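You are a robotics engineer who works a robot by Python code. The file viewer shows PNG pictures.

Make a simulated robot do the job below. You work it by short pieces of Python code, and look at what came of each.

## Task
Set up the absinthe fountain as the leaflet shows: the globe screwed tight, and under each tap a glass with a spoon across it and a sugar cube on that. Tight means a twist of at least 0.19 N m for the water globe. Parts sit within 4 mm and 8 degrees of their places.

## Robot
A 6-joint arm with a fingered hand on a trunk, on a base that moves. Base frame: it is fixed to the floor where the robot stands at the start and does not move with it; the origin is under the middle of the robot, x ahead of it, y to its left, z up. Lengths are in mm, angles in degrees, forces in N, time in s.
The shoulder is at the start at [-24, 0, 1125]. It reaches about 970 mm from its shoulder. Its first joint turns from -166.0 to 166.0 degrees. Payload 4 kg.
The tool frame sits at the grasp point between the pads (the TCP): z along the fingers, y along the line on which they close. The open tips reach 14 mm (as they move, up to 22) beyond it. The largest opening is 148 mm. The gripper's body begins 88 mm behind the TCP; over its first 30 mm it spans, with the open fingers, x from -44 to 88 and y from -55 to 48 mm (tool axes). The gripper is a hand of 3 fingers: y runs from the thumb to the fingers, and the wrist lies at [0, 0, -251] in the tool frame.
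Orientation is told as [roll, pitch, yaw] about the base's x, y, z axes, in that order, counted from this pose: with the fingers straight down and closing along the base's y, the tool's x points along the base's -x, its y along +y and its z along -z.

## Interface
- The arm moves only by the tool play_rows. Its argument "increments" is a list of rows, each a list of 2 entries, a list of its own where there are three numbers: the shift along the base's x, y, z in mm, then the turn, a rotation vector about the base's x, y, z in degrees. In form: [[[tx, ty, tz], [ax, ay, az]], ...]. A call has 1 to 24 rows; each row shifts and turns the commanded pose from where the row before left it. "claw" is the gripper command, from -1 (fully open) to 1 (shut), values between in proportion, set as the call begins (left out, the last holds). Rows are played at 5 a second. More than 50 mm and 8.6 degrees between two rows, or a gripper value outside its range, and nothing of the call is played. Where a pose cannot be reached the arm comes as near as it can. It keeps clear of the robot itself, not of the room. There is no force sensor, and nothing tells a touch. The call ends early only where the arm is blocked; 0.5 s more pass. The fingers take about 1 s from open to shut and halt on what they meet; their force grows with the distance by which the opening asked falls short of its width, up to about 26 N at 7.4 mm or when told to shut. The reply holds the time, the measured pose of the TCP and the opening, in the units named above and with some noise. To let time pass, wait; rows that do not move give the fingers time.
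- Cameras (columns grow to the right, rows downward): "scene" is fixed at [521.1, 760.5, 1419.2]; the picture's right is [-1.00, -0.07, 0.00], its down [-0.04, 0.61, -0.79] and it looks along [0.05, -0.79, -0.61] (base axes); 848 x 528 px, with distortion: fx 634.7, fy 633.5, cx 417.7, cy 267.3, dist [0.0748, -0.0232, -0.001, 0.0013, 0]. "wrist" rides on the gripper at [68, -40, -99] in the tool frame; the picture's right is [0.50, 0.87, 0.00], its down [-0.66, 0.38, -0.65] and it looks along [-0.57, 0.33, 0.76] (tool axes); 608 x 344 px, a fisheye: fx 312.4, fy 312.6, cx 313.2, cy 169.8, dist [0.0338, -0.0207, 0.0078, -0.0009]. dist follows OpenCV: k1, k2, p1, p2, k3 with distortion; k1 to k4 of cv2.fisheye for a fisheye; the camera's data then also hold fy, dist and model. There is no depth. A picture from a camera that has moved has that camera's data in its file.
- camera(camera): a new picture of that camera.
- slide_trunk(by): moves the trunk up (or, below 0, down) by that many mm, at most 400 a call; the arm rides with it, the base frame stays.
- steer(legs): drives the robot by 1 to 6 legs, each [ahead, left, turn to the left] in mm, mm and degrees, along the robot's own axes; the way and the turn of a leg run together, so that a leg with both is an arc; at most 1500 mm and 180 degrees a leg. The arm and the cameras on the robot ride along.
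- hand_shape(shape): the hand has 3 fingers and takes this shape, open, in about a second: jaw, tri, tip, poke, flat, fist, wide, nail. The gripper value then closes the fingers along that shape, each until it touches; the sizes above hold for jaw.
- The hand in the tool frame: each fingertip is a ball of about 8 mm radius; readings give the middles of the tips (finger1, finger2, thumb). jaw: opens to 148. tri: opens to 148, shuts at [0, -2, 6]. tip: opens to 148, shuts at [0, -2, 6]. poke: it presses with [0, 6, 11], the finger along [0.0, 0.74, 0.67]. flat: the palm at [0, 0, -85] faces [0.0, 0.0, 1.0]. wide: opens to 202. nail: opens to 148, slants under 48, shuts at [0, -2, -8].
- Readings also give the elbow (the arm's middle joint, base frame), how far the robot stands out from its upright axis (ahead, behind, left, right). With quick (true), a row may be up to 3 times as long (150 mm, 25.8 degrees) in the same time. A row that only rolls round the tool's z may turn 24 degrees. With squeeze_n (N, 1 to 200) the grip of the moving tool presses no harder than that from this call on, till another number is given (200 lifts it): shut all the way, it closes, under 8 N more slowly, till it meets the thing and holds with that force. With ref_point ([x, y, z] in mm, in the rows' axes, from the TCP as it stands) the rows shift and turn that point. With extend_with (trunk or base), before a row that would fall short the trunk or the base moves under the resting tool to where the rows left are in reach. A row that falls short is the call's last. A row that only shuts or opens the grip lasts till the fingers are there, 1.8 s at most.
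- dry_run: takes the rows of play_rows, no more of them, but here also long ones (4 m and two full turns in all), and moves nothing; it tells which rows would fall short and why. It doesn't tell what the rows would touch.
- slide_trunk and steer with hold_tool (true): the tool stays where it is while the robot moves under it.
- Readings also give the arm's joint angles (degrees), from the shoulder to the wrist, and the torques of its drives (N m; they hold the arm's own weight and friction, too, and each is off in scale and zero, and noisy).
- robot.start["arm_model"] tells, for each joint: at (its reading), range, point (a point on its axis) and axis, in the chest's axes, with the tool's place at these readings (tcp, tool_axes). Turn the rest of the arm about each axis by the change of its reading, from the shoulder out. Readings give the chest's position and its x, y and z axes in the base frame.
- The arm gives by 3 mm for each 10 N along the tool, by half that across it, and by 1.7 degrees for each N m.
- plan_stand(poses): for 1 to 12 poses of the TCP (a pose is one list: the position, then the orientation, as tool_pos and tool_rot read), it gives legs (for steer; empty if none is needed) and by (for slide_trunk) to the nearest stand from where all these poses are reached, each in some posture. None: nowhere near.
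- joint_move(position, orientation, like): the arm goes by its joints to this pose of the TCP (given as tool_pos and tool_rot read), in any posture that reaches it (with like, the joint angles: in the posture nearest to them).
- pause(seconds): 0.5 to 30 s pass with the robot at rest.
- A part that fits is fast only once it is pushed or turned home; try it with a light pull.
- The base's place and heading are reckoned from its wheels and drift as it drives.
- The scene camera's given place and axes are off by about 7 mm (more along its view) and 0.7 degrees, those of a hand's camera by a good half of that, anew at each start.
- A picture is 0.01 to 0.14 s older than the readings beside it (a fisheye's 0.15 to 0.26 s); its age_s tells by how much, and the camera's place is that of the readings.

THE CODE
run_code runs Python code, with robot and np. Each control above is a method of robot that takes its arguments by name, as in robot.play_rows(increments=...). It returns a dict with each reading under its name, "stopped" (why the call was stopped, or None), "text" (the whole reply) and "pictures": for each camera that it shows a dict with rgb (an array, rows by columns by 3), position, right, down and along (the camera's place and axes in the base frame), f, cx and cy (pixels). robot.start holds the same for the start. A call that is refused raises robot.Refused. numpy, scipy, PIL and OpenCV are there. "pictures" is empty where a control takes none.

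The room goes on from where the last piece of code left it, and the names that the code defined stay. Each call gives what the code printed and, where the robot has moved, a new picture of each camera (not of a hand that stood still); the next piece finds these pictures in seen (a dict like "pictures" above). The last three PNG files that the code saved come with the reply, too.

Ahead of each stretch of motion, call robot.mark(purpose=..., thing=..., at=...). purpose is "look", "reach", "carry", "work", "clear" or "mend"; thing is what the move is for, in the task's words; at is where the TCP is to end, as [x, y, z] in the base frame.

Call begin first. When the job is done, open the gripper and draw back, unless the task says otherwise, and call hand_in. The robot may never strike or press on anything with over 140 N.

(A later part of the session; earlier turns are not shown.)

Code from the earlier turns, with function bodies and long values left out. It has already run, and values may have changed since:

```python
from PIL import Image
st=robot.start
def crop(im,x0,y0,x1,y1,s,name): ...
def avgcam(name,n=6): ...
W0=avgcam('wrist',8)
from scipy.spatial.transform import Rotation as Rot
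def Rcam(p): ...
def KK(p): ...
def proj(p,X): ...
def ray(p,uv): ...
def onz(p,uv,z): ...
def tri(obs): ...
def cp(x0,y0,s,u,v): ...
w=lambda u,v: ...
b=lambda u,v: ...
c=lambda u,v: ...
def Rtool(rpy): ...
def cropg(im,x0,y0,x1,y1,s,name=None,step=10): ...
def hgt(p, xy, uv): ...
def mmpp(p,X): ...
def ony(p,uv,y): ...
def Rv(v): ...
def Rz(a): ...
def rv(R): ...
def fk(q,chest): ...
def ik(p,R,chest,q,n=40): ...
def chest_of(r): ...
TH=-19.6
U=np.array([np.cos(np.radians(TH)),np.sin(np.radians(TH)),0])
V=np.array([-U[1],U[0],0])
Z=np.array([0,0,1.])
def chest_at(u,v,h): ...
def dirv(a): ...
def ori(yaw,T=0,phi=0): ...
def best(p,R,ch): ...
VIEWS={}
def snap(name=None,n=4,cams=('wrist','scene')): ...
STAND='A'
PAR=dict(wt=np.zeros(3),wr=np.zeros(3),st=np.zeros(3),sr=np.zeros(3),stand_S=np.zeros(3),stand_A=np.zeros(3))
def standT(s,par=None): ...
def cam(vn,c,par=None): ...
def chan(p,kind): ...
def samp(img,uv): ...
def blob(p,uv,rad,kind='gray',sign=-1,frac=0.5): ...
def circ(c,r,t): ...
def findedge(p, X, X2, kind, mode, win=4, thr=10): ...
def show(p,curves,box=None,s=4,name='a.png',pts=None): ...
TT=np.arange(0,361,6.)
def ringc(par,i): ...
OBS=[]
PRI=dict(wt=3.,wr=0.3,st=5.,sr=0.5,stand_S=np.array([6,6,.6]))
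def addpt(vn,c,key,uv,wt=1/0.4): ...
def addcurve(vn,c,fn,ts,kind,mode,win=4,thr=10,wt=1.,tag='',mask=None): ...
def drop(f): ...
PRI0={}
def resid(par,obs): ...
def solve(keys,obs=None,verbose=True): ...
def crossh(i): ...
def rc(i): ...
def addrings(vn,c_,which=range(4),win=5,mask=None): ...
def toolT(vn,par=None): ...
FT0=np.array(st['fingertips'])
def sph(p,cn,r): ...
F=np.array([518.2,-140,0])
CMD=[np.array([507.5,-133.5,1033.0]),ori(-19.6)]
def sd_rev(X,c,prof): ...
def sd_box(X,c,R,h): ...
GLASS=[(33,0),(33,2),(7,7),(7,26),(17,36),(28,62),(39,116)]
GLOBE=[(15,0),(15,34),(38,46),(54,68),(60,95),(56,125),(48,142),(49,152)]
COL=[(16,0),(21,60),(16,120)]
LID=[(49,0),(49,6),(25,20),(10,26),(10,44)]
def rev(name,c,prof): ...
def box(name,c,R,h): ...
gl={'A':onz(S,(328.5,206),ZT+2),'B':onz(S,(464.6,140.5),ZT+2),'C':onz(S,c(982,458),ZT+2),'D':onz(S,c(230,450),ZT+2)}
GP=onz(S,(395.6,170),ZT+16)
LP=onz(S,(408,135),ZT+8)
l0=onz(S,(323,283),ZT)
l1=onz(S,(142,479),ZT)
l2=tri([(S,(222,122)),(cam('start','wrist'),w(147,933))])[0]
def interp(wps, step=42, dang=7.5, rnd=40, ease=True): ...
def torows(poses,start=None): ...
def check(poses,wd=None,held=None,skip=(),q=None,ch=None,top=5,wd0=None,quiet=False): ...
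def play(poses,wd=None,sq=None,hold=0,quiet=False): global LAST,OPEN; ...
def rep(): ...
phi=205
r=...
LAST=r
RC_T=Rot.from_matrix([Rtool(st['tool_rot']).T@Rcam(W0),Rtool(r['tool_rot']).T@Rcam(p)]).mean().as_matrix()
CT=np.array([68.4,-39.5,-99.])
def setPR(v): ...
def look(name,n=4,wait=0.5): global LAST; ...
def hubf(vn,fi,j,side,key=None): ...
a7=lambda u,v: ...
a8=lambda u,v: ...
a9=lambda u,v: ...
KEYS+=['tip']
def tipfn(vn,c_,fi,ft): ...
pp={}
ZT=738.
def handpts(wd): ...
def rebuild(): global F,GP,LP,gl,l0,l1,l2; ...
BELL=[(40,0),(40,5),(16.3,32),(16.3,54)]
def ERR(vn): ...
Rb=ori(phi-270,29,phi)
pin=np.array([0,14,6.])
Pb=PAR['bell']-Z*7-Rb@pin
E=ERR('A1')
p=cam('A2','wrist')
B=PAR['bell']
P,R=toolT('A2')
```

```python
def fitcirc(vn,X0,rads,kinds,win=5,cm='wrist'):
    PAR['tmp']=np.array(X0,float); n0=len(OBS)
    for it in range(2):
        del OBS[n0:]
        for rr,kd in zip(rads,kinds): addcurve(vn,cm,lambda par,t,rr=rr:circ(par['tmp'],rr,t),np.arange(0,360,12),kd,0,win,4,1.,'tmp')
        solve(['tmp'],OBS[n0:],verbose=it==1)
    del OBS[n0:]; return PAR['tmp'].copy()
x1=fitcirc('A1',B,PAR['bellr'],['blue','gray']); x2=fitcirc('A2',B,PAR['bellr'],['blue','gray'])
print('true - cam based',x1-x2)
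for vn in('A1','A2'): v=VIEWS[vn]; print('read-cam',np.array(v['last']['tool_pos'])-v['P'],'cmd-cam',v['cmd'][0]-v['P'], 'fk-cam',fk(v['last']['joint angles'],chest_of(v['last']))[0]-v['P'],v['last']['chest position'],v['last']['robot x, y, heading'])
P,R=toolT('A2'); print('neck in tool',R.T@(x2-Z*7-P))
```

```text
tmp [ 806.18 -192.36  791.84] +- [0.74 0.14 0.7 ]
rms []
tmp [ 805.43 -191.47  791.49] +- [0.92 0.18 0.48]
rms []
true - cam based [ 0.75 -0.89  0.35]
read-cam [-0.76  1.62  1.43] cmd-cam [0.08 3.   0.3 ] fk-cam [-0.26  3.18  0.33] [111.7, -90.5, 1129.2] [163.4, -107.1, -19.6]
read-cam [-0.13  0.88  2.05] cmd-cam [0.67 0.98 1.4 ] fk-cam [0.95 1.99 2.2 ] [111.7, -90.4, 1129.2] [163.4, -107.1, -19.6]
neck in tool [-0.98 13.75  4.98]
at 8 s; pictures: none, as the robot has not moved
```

```python
VIEWS['start']['last']=dict(tool_pos=st['tool_pos'],tool_rot=st['tool_rot']); VIEWS['A0']['last']=dict(tool_pos=[507.7,-133.3,1033.1],tool_rot=[0,.1,-19.7])
def setPR(v):
    wv=v['wrist']
    if 'pos0' not in wv: wv['pos0']=wv['position'].copy(); wv['R0']=Rcam(wv)
    Ra=wv['R0']@RC_T.T; Rb_=Rtool(v['last']['tool_rot']); v['drot']=rv(Ra@Rb_.T)
    v['R']=Rv(v['drot']*0.3)@Rb_; v['P']=np.array(v['last']['tool_pos'],float)
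    wv['position']=v['P']+v['R']@CT; wv['right'],wv['down'],wv['along']=(v['R']@RC_T).T
def look(name,n=4,wait=0.5):
    global LAST
    if wait: LAST=robot.pause(seconds=wait)
    v=snap(name,n); v['stand']=STAND; v['cmd']=tuple(CMD); v['last']={k:x for k,x in LAST.items() if k!='pictures'}; setPR(v)
    PAR['e_'+name]=np.zeros(6); PRI['e_'+name]=np.array([.3,.3,.3,.06,.06,.06])
    print(name,'P',v['P'],'cam0-cam',v['wrist']['pos0']-v['wrist']['position'],'drot',v['drot'],'P-cmd',v['P']-CMD[0],'rot-cmd',rv(v['R']@CMD[1].T),'w',LAST['width'])
    return v
for k,vv in VIEWS.items(): setPR(vv); print(k,vv['drot'])
PAR['bell']=x2.copy()
addcurve('A2','wrist',lambda par,t:circ(par['bell'],par['bellr'][0],t),np.arange(0,360,15),'blue',0,5,4,1.,'bellout')
addcurve('A2','wrist',lambda par,t:circ(par['bell'],par['bellr'][1],t),np.arange(0,360,20),'gray',0,5,8,1.,'bellin')
KEYS+=['e_A2']; solve(KEYS)
P,R=toolT('A2'); print('neck in tool',R.T@(PAR['bell']-Z*7-P))
```

```text
start [ 0.06  0.01 -0.02]
A0 [-0.04 -0.17 -0.05]
A1 [-0.04  0.04  0.01]
A2 [0.11 0.05 0.02]
wt [-3.1   1.17 -1.59] +- [0.28 0.7  0.78]
wr [-0.    0.41  0.48] +- [0.09 0.09 0.09]
st [-2.16 -2.12  7.12] +- [2.21 1.74 2.27]
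sr [0.06 0.47 0.1 ] +- [0.08 0.11 0.1 ]
stand_S [-0.13  2.88  0.08] +- [0.99 1.01 0.13]
base [ 517.7  -138.8    24.82   99.86  758.87   35.61] +- [0.61 0.67 0.14 0.28 1.19 0.13]
cross [651.92 113.79 758.4    1.58  45.01] +- [0.82 0.79 1.2  0.29 0.24]
bell [ 805.56 -190.75  793.37] +- [0.83 0.37 0.97]
col [ 738.16 -532.62  859.94] +- [1.52 2.38 1.71]
hub [ 66.5  -46.08   8.68  78.01 -13.98   8.07   8.84   8.05] +- [0.3  0.97 0.39 0.33 1.   0.39 0.83 0.67]
bellr [16.26  8.53] +- [0.15 0.12]
e_A1 [ 0.01 -0.03 -0.07 -0.01  0.01  0.  ] +- [0.28 0.23 0.26 0.06 0.06 0.06]
e_A0 [-0.09  0.57  0.11 -0.03 -0.09  0.11] +- [0.59 0.6  0.41 0.08 0.07 0.1 ]
hub60 [ 59.97 -42.3   52.16  -9.23] +- [0.43 1.05 0.47 1.15]
hubT [ 65.84 -45.71  78.01 -14.46] +- [0.6  1.28 0.74 1.52]
hubT60 [ 60.99 -43.04  45.17 -13.25] +- [0.53 1.23 0.44 1.28]
tip [10.26  1.52 -1.37  2.53  0.16] +- [0.27 0.33 0.94 0.37 0.94]
e_A2 [-0.   -0.05  0.01  0.    0.   -0.  ] +- [0.28 0.23 0.26 0.06 0.06 0.06]
rms [('A0w', 'tip', 1.09), ('A0w', 'tip', 0.93), ('A1w', 'tip', 1.53), ('A1w', 'tip', 0.5), ('A1w', 'tip', 0.99), ('A2w', 'bellout', 1.42)]
neck in tool [-1.19 13.83  5.22]
at 8 s; pictures: none, as the robot has not moved
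```

```python
d=R@(R.T@(PAR['bell']-Z*7-P)-pin)
play([(CMD[0]+d,CMD[1])],33,sq=15,hold=3); v=look('A3',wait=0)
p=cam('A3','wrist'); B=PAR['bell']
show(p,[circ(B,PAR['bellr'][0],TT),circ(B,PAR['bellr'][1],TT),circ(B-Z*22,PAR['bellr'][0],TT),circ(B-Z*49,40,TT)],[150,20,480,280],4,'a.png')
```

```text
t 9.7 pos [793.1, -196.8, 785.6] err [0.47 0.2  1.45] [ 0.13 -0.05 -0.  ] w 31.4 q [-4.4, 53.1, 0.0, 86.9, 62.8, 20.3, -98.1] 
   tq [0.05, -22.82, -0.44, -5.99, 0.29, 0.06, -0.12] tips [[21.6, 11.9, 5.8], [-22.3, 11.8, 5.9], [-0.3, -23.9, 5.7]]
A3 P [ 793.1 -196.8  785.6] cam0-cam [-1.12 -0.7  -0.13] drot [ 0.13 -0.01  0.02] P-cmd [0.47 0.2  1.45] rot-cmd [ 0.17 -0.05  0.  ] w 31.4
at 10 s; pictures: scene, wrist, a.png
```

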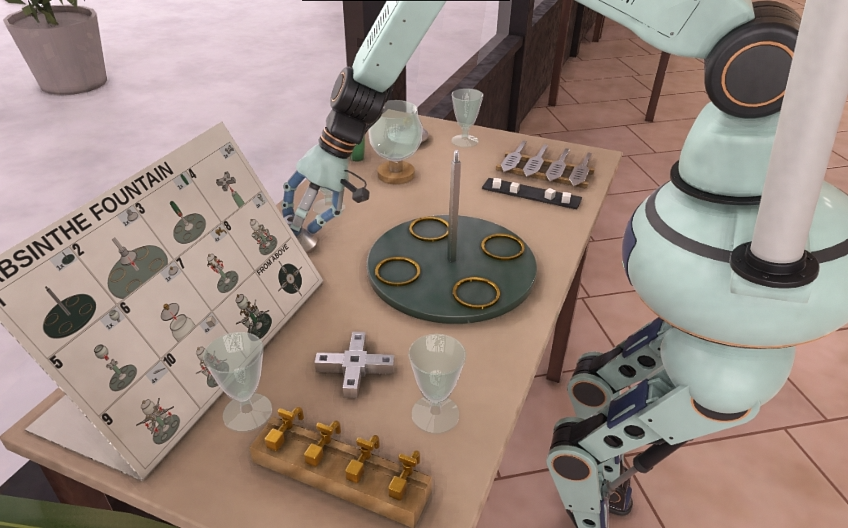

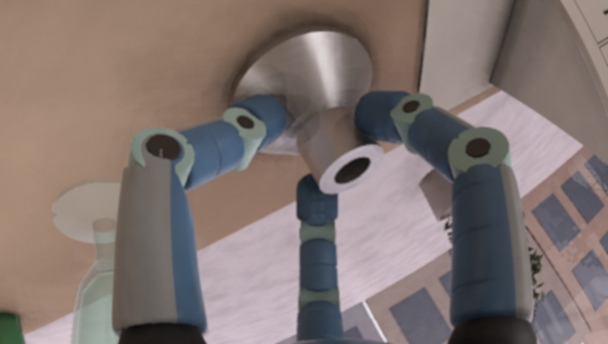

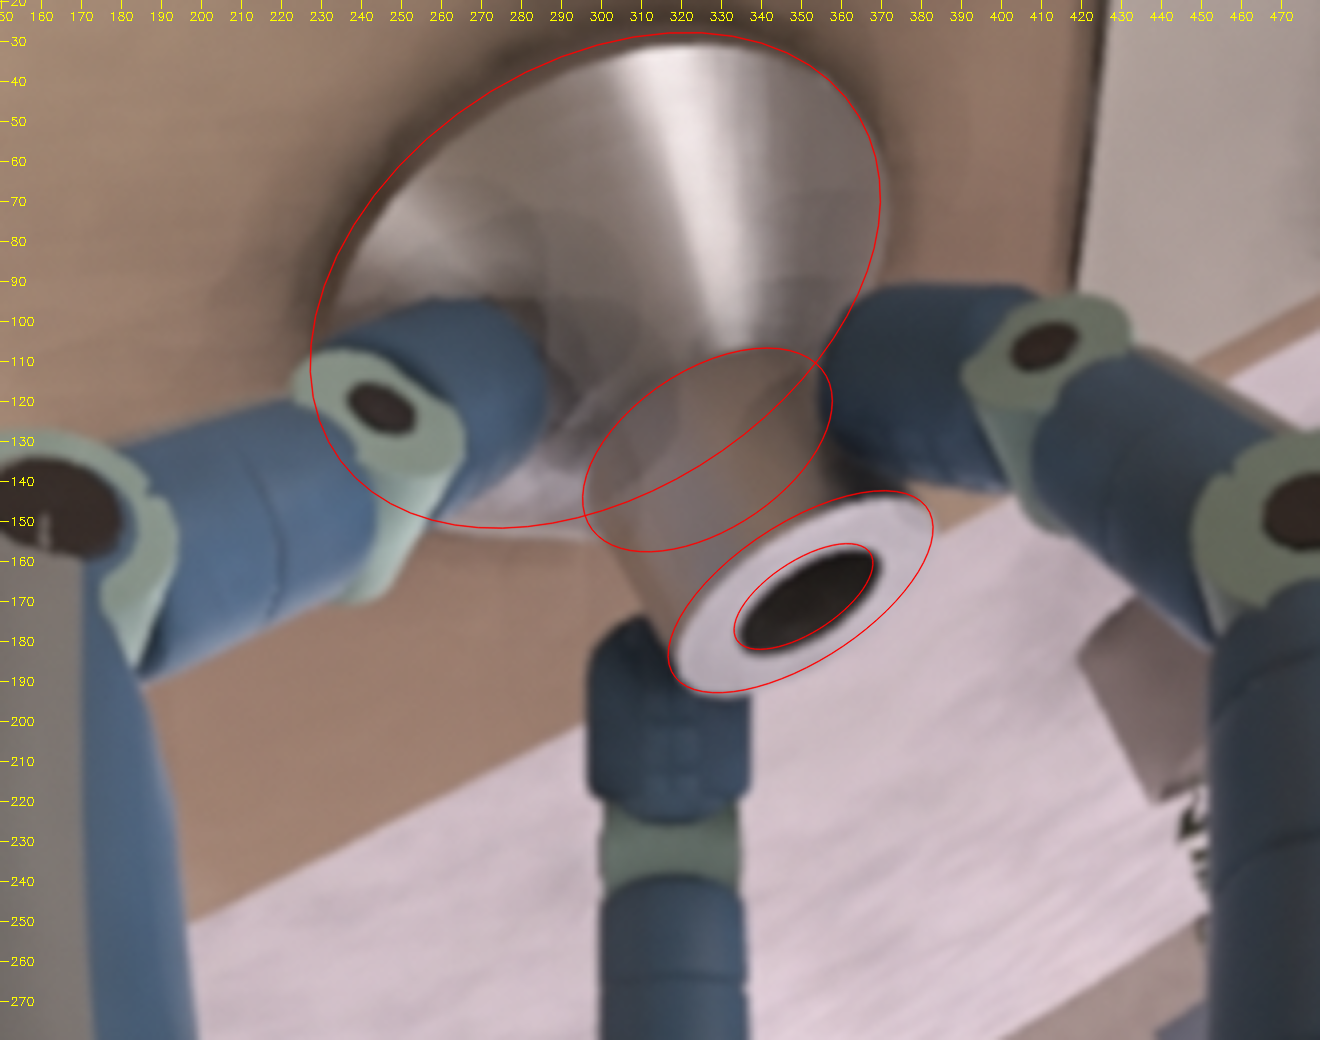

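```python
PAR['rod']=np.array([*PAR['base'][:2],946.,966,6.,4.])  # x,y,z square top,z stud top,half side,stud r
def rodc(i):
    def rodcorner(par): r_=par['rod']; return (r_[:3]+dirv(par['base'][2]+45+90*i)*r_[4]*2**.5)[None]
    return rodcorner
def studtop(par): r_=par['rod']; return np.array([[r_[0],r_[1],r_[3]]])
def rodedge(i):
    def fn(par,t): r_=par['rod']; return np.r_[r_[:2],0]+dirv(par['base'][2]+45+90*i)*r_[4]*2**.5+np.outer(t,Z)
    return fn
c20=lambda u,v:cp(280,60,20,u,v)
for i in range(4): print(i,proj(cam('A0','wrist'),rodc(i)(PAR)),proj(cam('A0','scene'),rodc(i)(PAR)))
addpt('A0','wrist',rodc(2),c20(262,365),1.5); addpt('A0','wrist',rodc(1),c20(622,283),1.5); addpt('A0','wrist',rodc(0),c20(718,590),1.5)
addpt('A0','wrist',studtop,c20(480,715),1.5); addpt('A0','scene',studtop,(456.0,150.6),1.5)
pe=[addcurve('A0','scene',rodedge(i),np.arange(875,940,8),'gray',0,2.5,4,1.5,'rodedge') for i in (1,3)]
KEYS+=['rod']; PRI['rod']=np.array([9,9,9,9,1,.01]);PRI0['rod']=PAR['rod'].copy(); solve(KEYS,verbose=False); print(PAR['rod'],PAR['base'])
def rodcurves(): 
    r_=PAR['rod']; return [np.vstack([rodc(i%4)(PAR) for i in range(5)]),circ([r_[0],r_[1],r_[3]],4,TT)]+[rodedge(i)(PAR,np.linspace(756,r_[2],20)) for i in range(4)]
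a=show(cam('A0','wrist'),rodcurves(),[280,5,330,105],10,None); b_=show(cam('A0','scene'),rodcurves(),[430,140,480,240],10,None,np.vstack(pe)); Image.fromarray(np.hstack([a,b_])).save('b.png')
robot.mark(purpose='carry',thing='bell foot',at=[512,-150,810])
play(interp([(CMD[0]+Z*45,CMD[1])],step=22)); v=look('A4',wait=0)
```

```text
0 [[314.48  89.41]] [[453.42 163.8 ]]
1 [[309.85  73.38]] [[460.49 162.47]]
2 [[291.96  77.8 ]] [[457.33 159.08]]
3 [[297.06  93.57]] [[450.32 160.38]]
[ 517.3  -138.41  946.7   964.08    5.87    4.  ] [ 517.68 -138.84   24.82   99.87  758.91   35.61]
t 11.0 pos [793.9, -197.8, 830.1] err [ 1.27 -0.8   0.95] [ 0.13 -0.05 -0.  ] w 32.2 q [-4.3, 47.9, 0.0, 88.9, 55.4, 22.0, -90.2] 
   tq [-0.5, -21.73, -0.49, -6.91, 0.2, 0.14, -0.08] tips [[21.3, 12.3, 5.9], [-21.2, 13.7, 5.5], [-0.3, -23.9, 5.7]]
A4 P [ 793.9 -197.8  830.1] cam0-cam [-2.01 -0.68 -0.62] drot [ 0.1  -0.02  0.06] P-cmd [ 1.27 -0.8   0.95] rot-cmd [ 0.16 -0.05  0.02] w 32.2
at 11 s; pictures: scene, wrist, b.png
```

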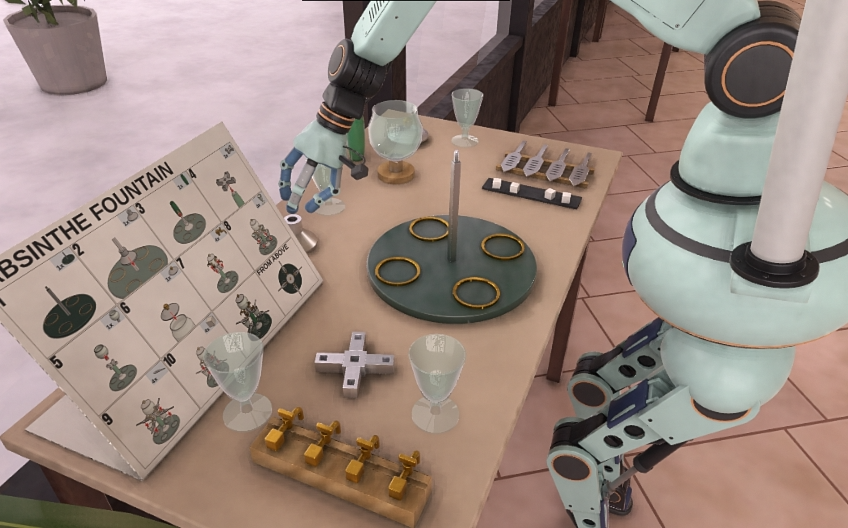

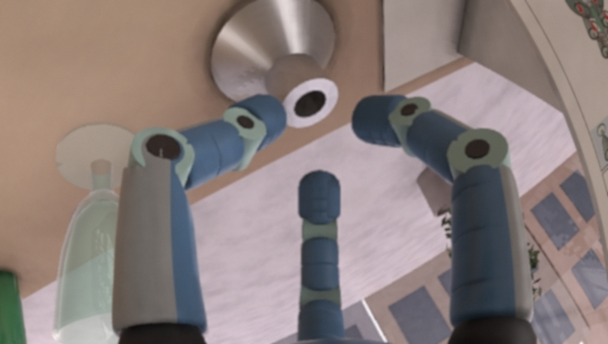

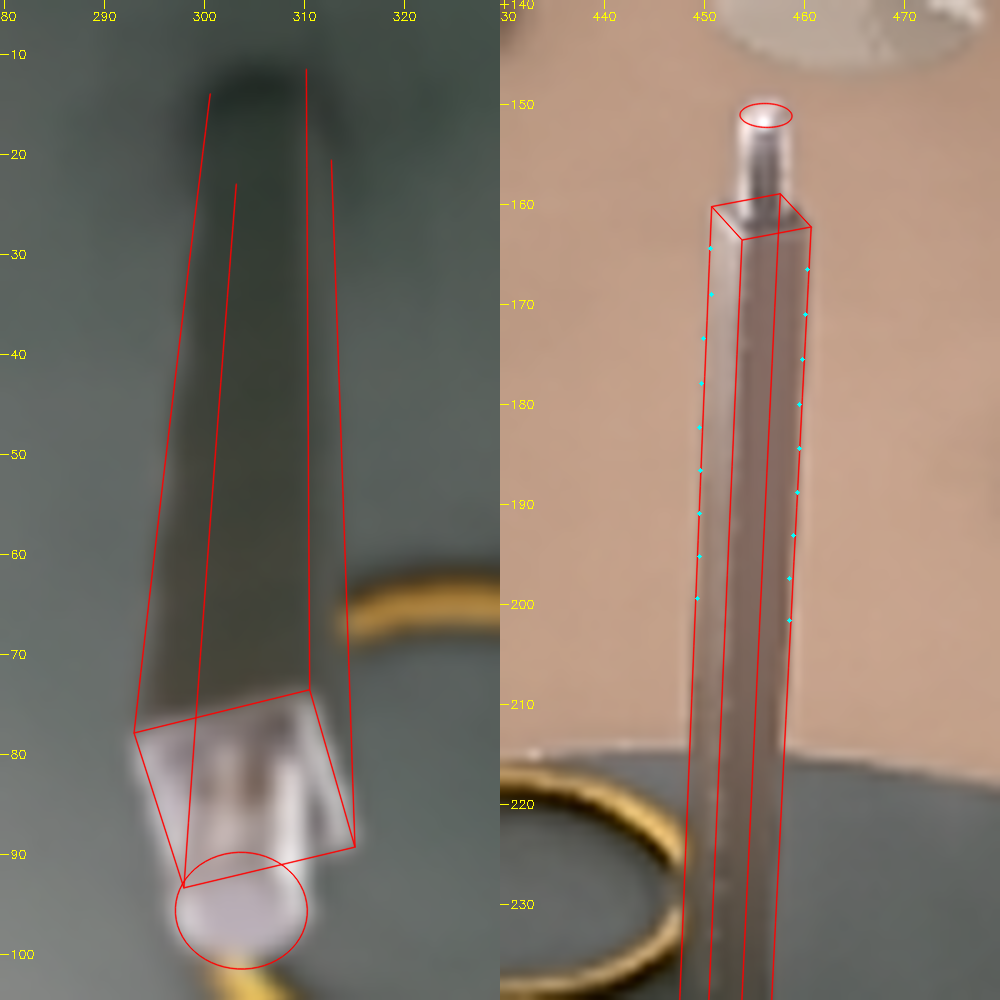

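```python
v=look('A4')
x4=fitcirc('A4',PAR['bell'],PAR['bellr'],['blue','gray']); x3=fitcirc('A3',PAR['bell'],PAR['bellr'],['blue','gray']); print(PAR['bell'],x3,x4)
P,R=toolT('A3'); ft=np.array(VIEWS['A3']['last']['fingertips']); tw=ft@R.T+P; print('tips rel. top centre',tw-x3,np.hypot(*(tw-x3)[:,:2].T))
for c_,nm,bx in [('wrist','a.png',[220,70,440,240]),('scene','b.png',[270,170,350,260])]:
    p=cam('A3',c_); show(p,[sph(p,t,8) for t in tw]+[circ(x3,16.26,TT),circ(x3-Z*23,16.26,TT)],bx,None,nm)
cropg(VIEWS['A3']['wrist']['rgb'],280,70,440,240,7,'c.png')
```

```text
A4 P [ 794.  -197.8  830.2] cam0-cam [-2.01 -0.78 -0.62] drot [ 0.1  -0.02  0.06] P-cmd [ 1.37 -0.8   1.05] rot-cmd [ 0.16 -0.05  0.02] w 32.3
tmp [ 808.57 -190.97  793.21] +- [0.83 0.15 0.73]
rms [('A4w', 'tmp', 1.42)]
tmp [ 805.5  -190.61  794.39] +- [0.93 0.19 0.48]
rms [('A3w', 'tmp', 1.63)]
[ 805.52 -190.79  793.44] [ 805.5  -190.61  794.39] [ 808.57 -190.97  793.21]
tips rel. top centre [[ -9.55  18.97  -8.02]
 [  8.97 -20.83  -8.25]
 [-28.7  -14.08 -25.4 ]] [21.24 22.68 31.97]
at 11 s; pictures: scene, wrist, a.png, b.png, c.png
```

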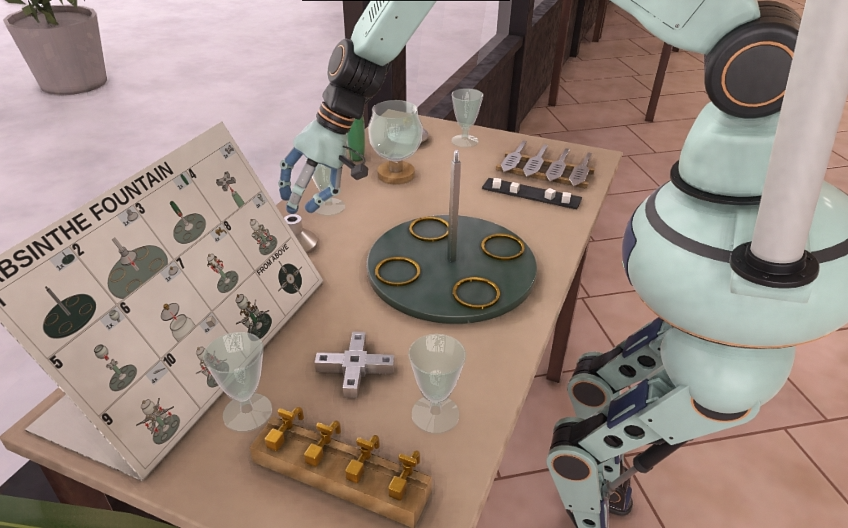

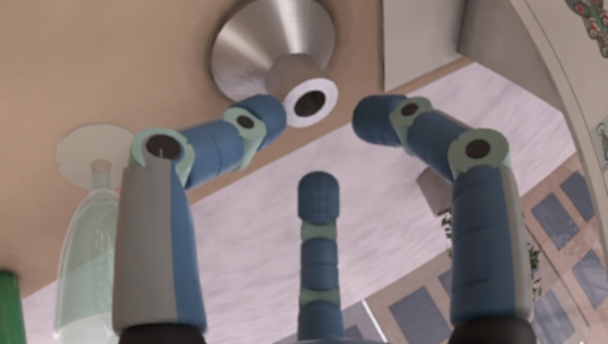

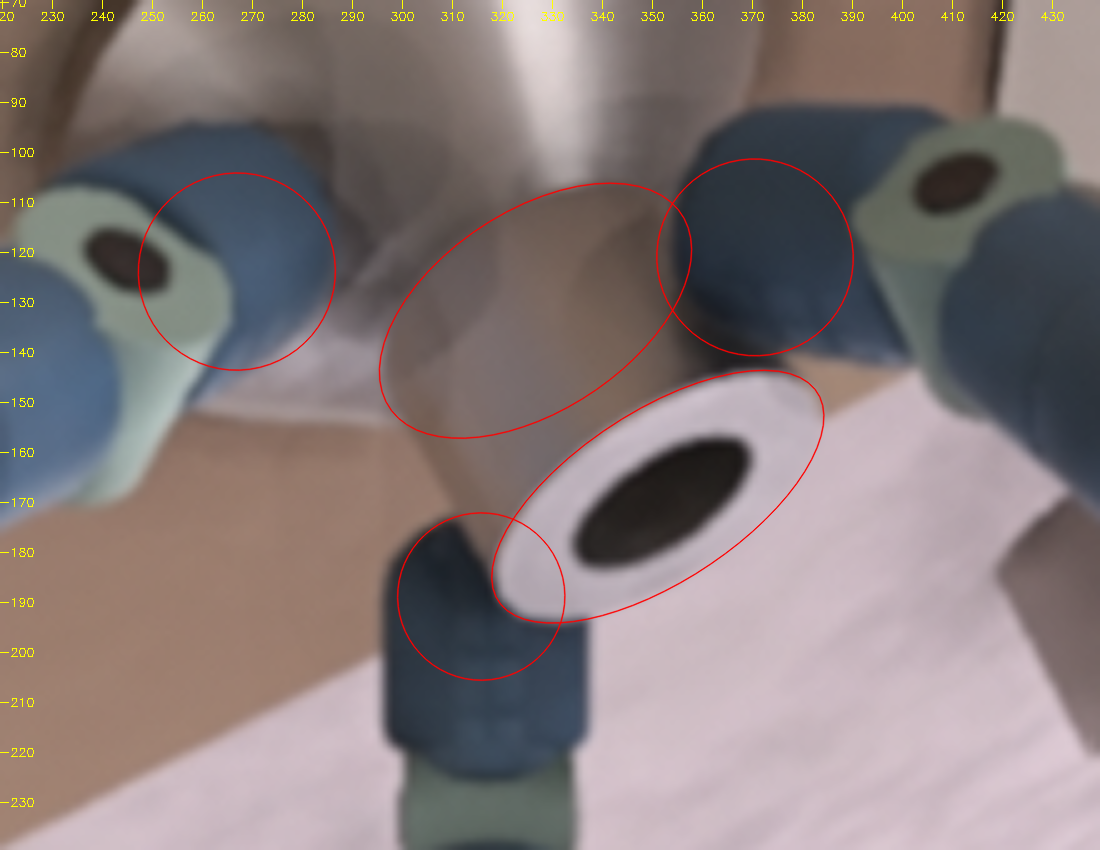

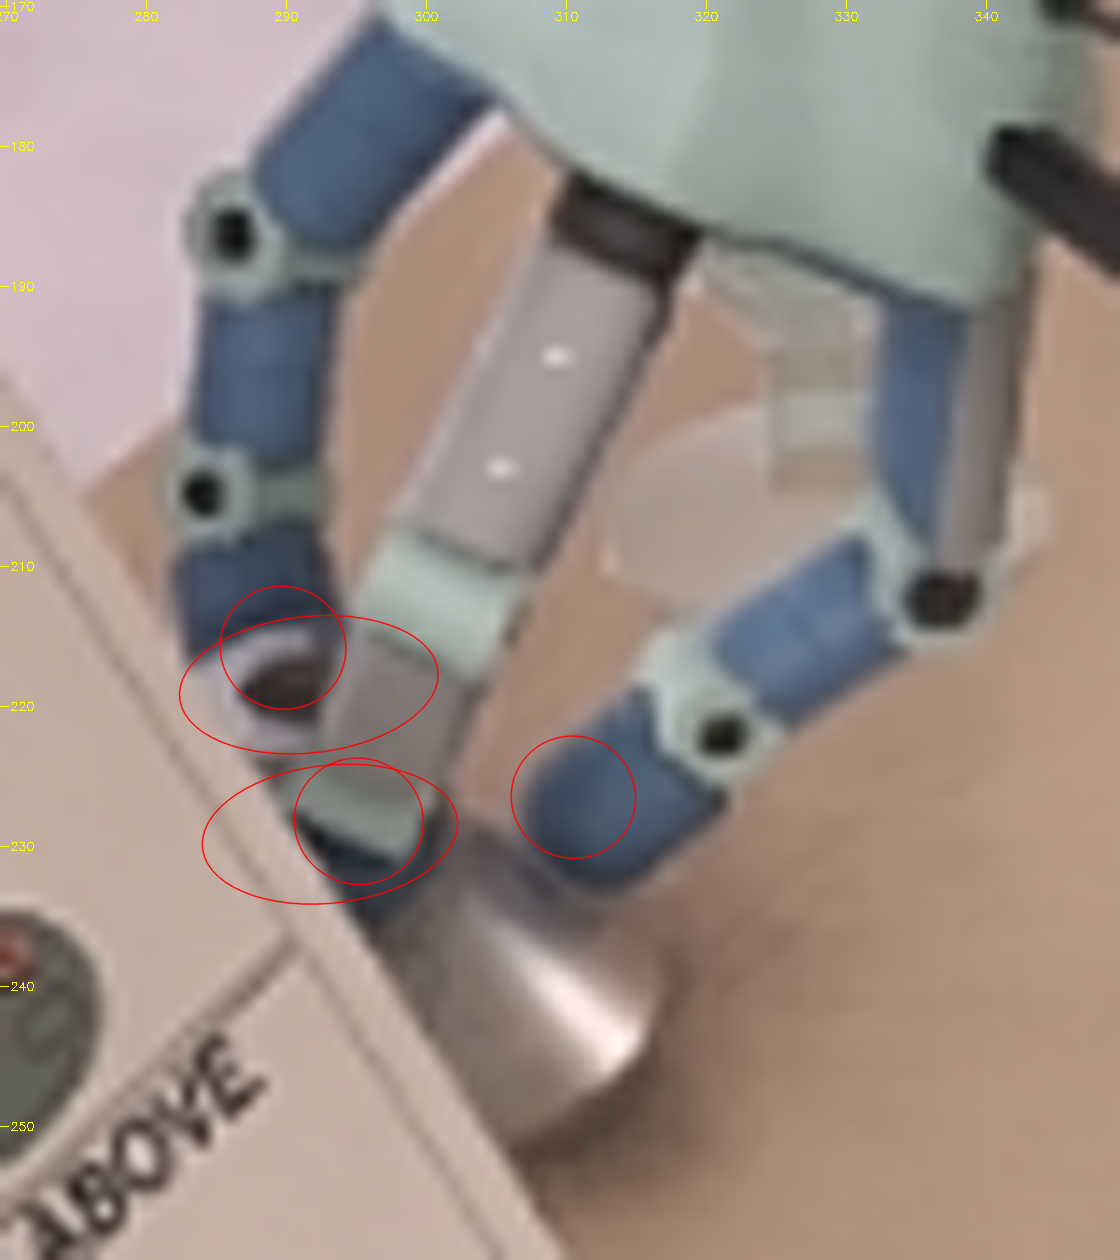

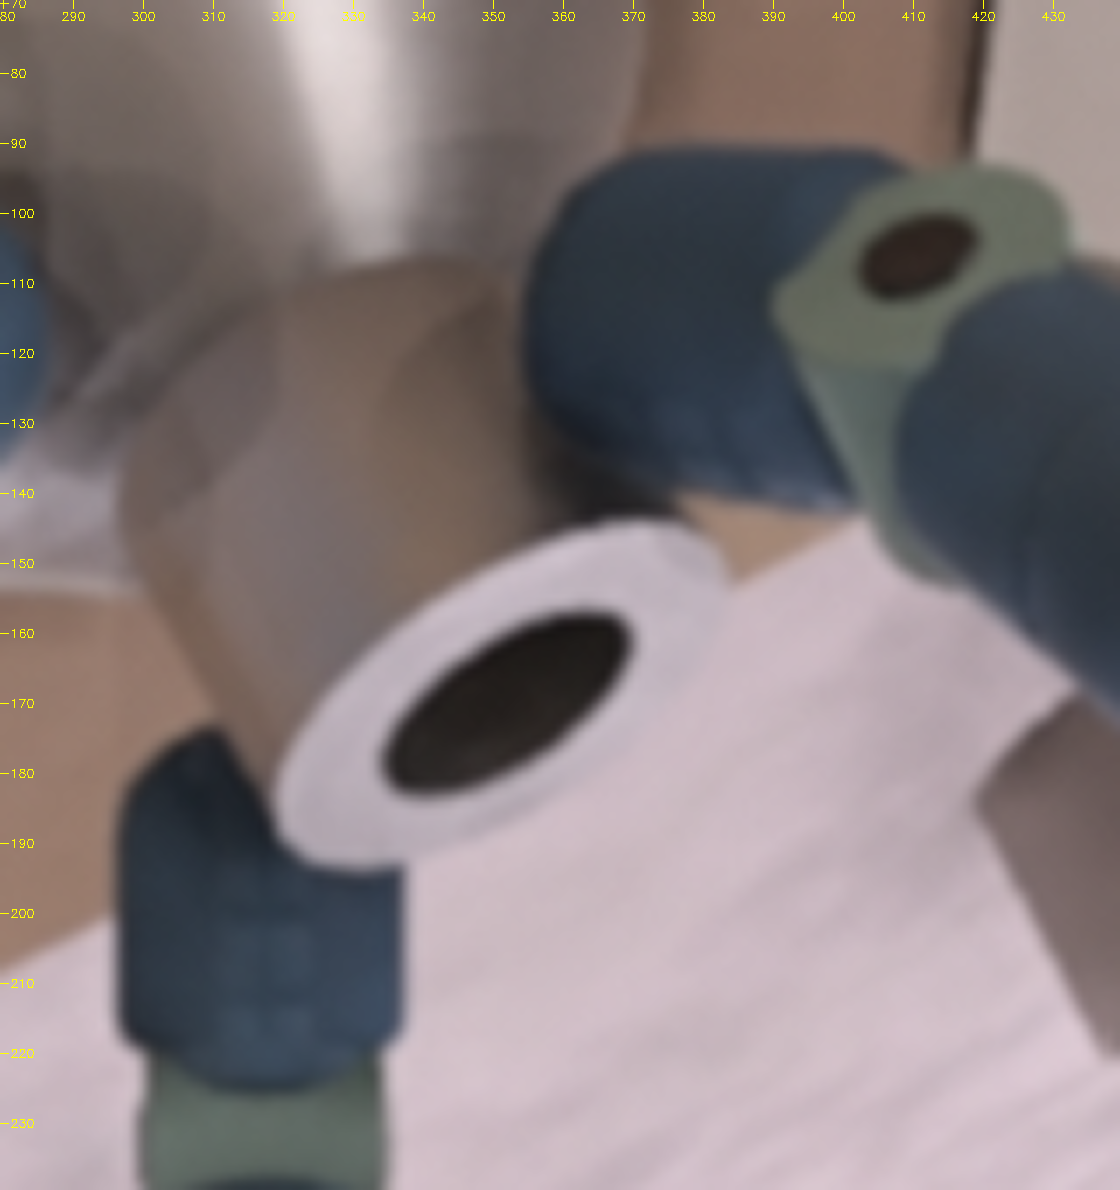

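```python
def hubtool(key,fi,j,side):
    h=PAR['hub']; a=np.degrees(np.arctan2(FT0[fi,1],FT0[fi,0])); t=h[3*j+2] if fi<2 else h[6+j]; r_,z_=PAR[key][2*j:2*j+2]
    return dirv(a)*r_+dirv(a+90)*t*side+Z*z_
for vn in ('A1','A2','A3','A4'):
    v=VIEWS[vn]; p=cam(vn,'scene'); out=[]
    for x,rad in ([(hubtool('hubT60',2,0,1),3.8),(hubtool('hubT60',2,1,1),2.8),(hubtool('hub60',1,0,-1),2.8)] if vn<'A3' else [(np.array([8.8,-55,-41.]),3.8),(np.array([8,-34.5,-11.5]),2.8)]):
        Pcam=v['wrist']['pos0']-v['R']@CT
        uv=blob(p,proj(p,v['R']@x+v['P'])[0],rad,frac=.45)
        out.append([(uv-proj(p,v['R']@x+P_)[0])*1.8 for P_ in (v['P'],Pcam,v['cmd'][0])])
    print(vn,'read/cam/cmd',np.mean(out,0).ravel())
for vn in ('A0','A1','A4'): print(vn,blob(cam(vn,'scene'),(291.8,218.7),5.5))
```

```text
A1 read/cam/cmd [-0.06  0.17  0.29 -0.24  0.94 -1.5 ]
A2 read/cam/cmd [ 0.07 -0.24 -0.14 -1.35  0.81 -0.81]
A3 read/cam/cmd [ 0.28  0.2  -0.95  0.42 -0.33 -0.93]
A4 read/cam/cmd [ 1.13  0.72 -1.08  0.52 -0.2  -0.67]
A0 [291.79 218.83]
A1 [291.77 218.81]
A4 [291.76 218.77]
at 11 s; pictures: none, as the robot has not moved
```

```python
BOFF={'A':np.zeros(3)}
def setPR(v):
    wv=v['wrist']
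    if 'pos0' not in wv: wv['pos0']=wv['position'].copy(); wv['R0']=Rcam(wv)
    Ra=wv['R0']@RC_T.T; Rb_=Rtool(v['last']['tool_rot']); v['drot']=rv(Ra@Rb_.T)
    v['R']=Rv(v['drot']*0.5)@Rb_; v['Pm']=(np.array(v['last']['tool_pos'],float)+wv['pos0']-Ra@CT)/2; v['P']=v['Pm']
    if 'cmd' in v and not v.get('contact'): v['P']=v['Pm']*.7+.3*(v['cmd'][0]+BOFF[v['stand']])
    wv['position']=v['P']+v['R']@CT; wv['right'],wv['down'],wv['along']=(v['R']@RC_T).T
def look(name,n=4,wait=0.5,contact=False):
    global LAST
    if wait: LAST=robot.pause(seconds=wait)
    v=snap(name,n); v['stand']=STAND; v['cmd']=tuple(CMD); v['contact']=contact; v['last']={k:x for k,x in LAST.items() if k!='pictures'}; setPR(v)
    PAR['e_'+name]=np.zeros(6); PRI['e_'+name]=np.array([.45,.45,.45,.06,.06,.06])
    print(name,'P',v['P'],'read-Pm',LAST['tool_pos']-v['Pm'],'Pm-cmd-b',v['Pm']-CMD[0]-BOFF[STAND],'rot-cmd',rv(v['R']@CMD[1].T),'w',LAST['width'])
    return v
for k,vv in VIEWS.items(): setPR(vv)
D=np.array([VIEWS[k]['Pm']-VIEWS[k]['cmd'][0] for k in ('A1','A2','A3','A4')]); print(D); BOFF['A']=D.mean(0)
for k,vv in VIEWS.items(): setPR(vv); PRI['e_'+k]=np.array([.45,.45,.45,.06,.06,.06]) if k!='A0' else PRI['e_A0']
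PAR['e_start']=np.zeros(6)
addcurve('A4','wrist',lambda par,t:circ(par['bell'],par['bellr'][0],t),np.arange(0,360,15),'blue',0,5,4,1.,'bellout')
addcurve('A4','wrist',lambda par,t:circ(par['bell'],par['bellr'][1],t),np.arange(0,360,20),'gray',0,6,8,1.,'bellin')
KEYS+=['e_A4']; solve(KEYS,verbose=False); print({k:PAR[k] for k in ('wt','wr','bell','base','rod','e_A1','e_A2','e_A4')})
Rb=ori(phi-270,30,phi); pin=np.array([0,11.5,6.]); Pb=PAR['bell']-Z*8-Rb@pin-BOFF['A']
check([(Pb+Z*20,Rb),(Pb,Rb)],52,wd0=52)
robot.mark(purpose='mend',thing='bell foot',at=Pb.tolist())
play(interp([(Pb+Z*25,Rb),(Pb,Rb)],step=20,rnd=10),52)
play([],22,sq=20,hold=3); v=look('A5',wait=0)
p=cam('A5','wrist'); B=PAR['bell']
show(p,[circ(B,PAR['bellr'][0],TT),circ(B,PAR['bellr'][1],TT),circ(B-Z*23,PAR['bellr'][0],TT),circ(B-Z*49,40,TT)],[150,20,480,280],4,'a.png')
```

```text
[[-0.46 -2.19  0.41]
 [-0.74 -0.54 -0.37]
 [-0.08 -0.09  1.37]
 [ 0.38 -1.12  0.74]]
{'wt': array([-3.08,  1.38, -2.05]), 'wr': array([0.02, 0.39, 0.47]), 'bell': array([ 806.35, -191.32,  792.75]), 'base': array([ 517.53, -139.21,   24.82,  100.17,  758.18,   35.72]), 'rod': array([ 517.13, -138.69,  946.5 ,  963.96,    5.89,    4.  ]), 'e_A1': array([ 0.31, -0.09,  0.05, -0.01,  0.  , -0.  ]), 'e_A2': array([ 0.2 ,  0.06,  0.18,  0.  ,  0.  , -0.  ]), 'e_A4': array([-0.6 , -0.18, -0.4 , -0.  ,  0.01,  0.  ])}
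n 2 ikerr 0.0 qend [  -4.   53.    0.   87.   66.   20. -102.] maxdq [0. 3. 0. 1. 8. 1. 8.] min|J6| 20.0
  clear [('bell', (1.4, 1, 35)), ('table', (12.0, 1, 35)), ('glassA', (20.5, 1, 50)), ('leaflet', (33.7, 0, 4)), ('base', (73.3, 1, 27))]
t 12.6 pos [794.9, -196.4, 783.2] err [ 0.07 -0.59 -0.46] [-0.13  0.05  0.1 ] w 51.5 q [-4.4, 53.5, 0.0, 86.9, 65.8, 20.1, -101.3] 
   tq [0.2, -22.99, -0.59, -5.61, 0.33, 0.15, -0.16] tips [[29.5, 17.6, 5.7], [-29.3, 17.0, 6.0], [0.1, -33.6, 5.7]]
t 14.3 pos [794.7, -196.2, 783.5] err [-0.13 -0.39 -0.16] [-0.13  0.05  0.1 ] w 29.6 q [-4.4, 53.4, 0.0, 86.9, 65.5, 20.0, -100.9] 
   tq [0.3, -21.52, -0.42, -5.65, 0.2, 0.13, -0.09] tips [[20.9, 9.6, 4.9], [-19.6, 7.7, 6.2], [0.5, -11.6, 0.6]]
A5 P [ 794.94 -196.77  783.86] read-Pm [-0.38  0.56 -0.21] Pm-cmd-b [ 0.48  0.03 -0.49] rot-cmd [-0.18  0.08  0.06] w 29.6
at 14 s; pictures: scene, wrist, a.png
```

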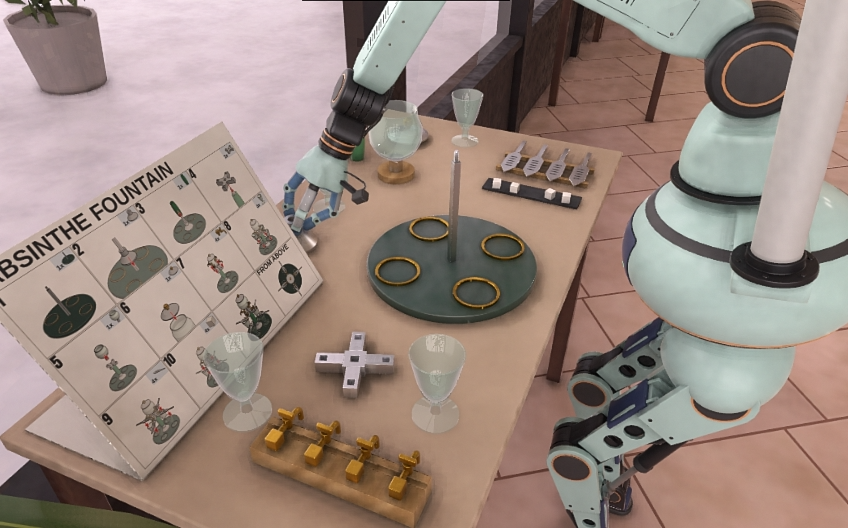

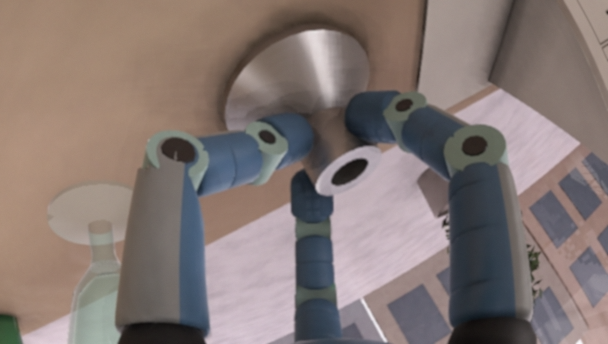

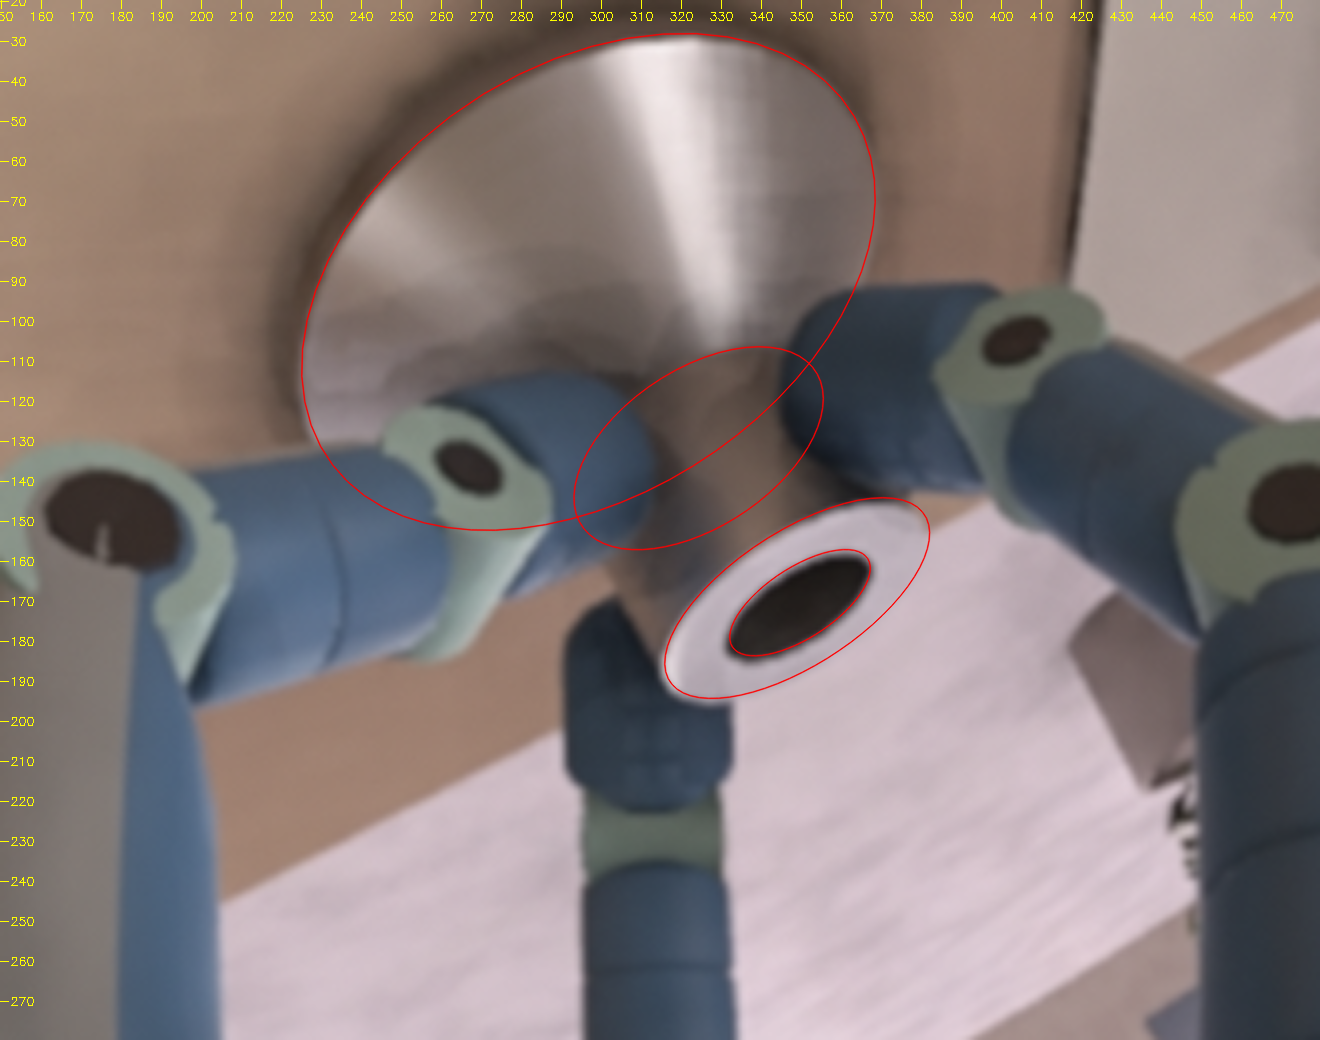

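```python
robot.mark(purpose='carry',thing='bell foot',at=[512,-150,810])
play(interp([(CMD[0]+Z*50,CMD[1])],step=22)); v=look('A6',wait=0)
def frame(c,a):
    R=Rv([a[0],a[1],0]); return lambda r_,z_,t: circ([0,0,z_],r_,t)@R.T+c
def fitbell(vn,X0):
    PAR['tmp']=np.r_[X0,0,0].astype(float); n0=len(OBS)
    for it in range(3):
        del OBS[n0:]; win=[10,5,3][it]
        pts=[addcurve(vn,'wrist',lambda par,t:frame(par['tmp'][:3],par['tmp'][3:])(16.26,0,t),np.arange(0,360,12),'blue',0,win,4,1.,'tmp'),
        addcurve(vn,'wrist',lambda par,t:frame(par['tmp'][:3],par['tmp'][3:])(8.55,0,t),np.arange(0,360,12),'gray',0,min(win,6),8,1.,'tmp'),
        addcurve(vn,'wrist',lambda par,t:frame(par['tmp'][:3],par['tmp'][3:])(BR[0],BR[1],t),np.arange(0,360,6),'blue',0,win,2,1.,'tmp',lambda uv:(uv[:,1]<95)|((uv[:,0]<240)&(uv[:,1]<125)))]
        solve(['tmp'],OBS[n0:],verbose=it==2)
    del OBS[n0:]; x=PAR['tmp'].copy(); f=frame(x[:3],x[3:])
    return x,show(cam(vn,'wrist'),[f(16.26,0,TT),f(8.55,0,TT),f(*BR,TT)],[200,0,420,220],4,None,np.vstack(pts))
BR=[40,-49]
x5,a=fitbell('A5',PAR['bell']); x6,b_=fitbell('A6',PAR['bell']+Z*50); Image.fromarray(np.hstack([a,b_])).save('a.png')
```

```text
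t 15.6 pos [795.9, -196.1, 833.3] err [ 1.07 -0.29 -0.36] [-0.13  0.05  0.1 ] w 29.5 q [-4.5, 47.4, 0.0, 89.2, 57.1, 21.8, -91.9] 
   tq [-0.43, -23.84, -0.23, -7.32, 0.28, 0.23, -0.09] tips [[19.5, 7.9, 5.0], [-19.6, 7.7, 6.2], [0.5, -11.6, 0.6]]
A6 P [ 795.15 -196.45  833.64] read-Pm [ 0.51  0.2  -0.09] Pm-cmd-b [ 0.79  0.49 -0.81] rot-cmd [-0.16  0.11  0.05] w 29.5
tmp [ 805.97 -191.77  793.32    0.48   -0.61] +- [0.37 0.13 0.22 0.24 0.38]
rms [('A5w', 'tmp', 0.83), ('A5w', 'tmp', 1.01)]
tmp [ 806.23 -191.88  842.58    0.57   -1.35] +- [0.35 0.15 0.21 0.25 0.4 ]
rms []
at 16 s; pictures: scene, wrist, a.png
```

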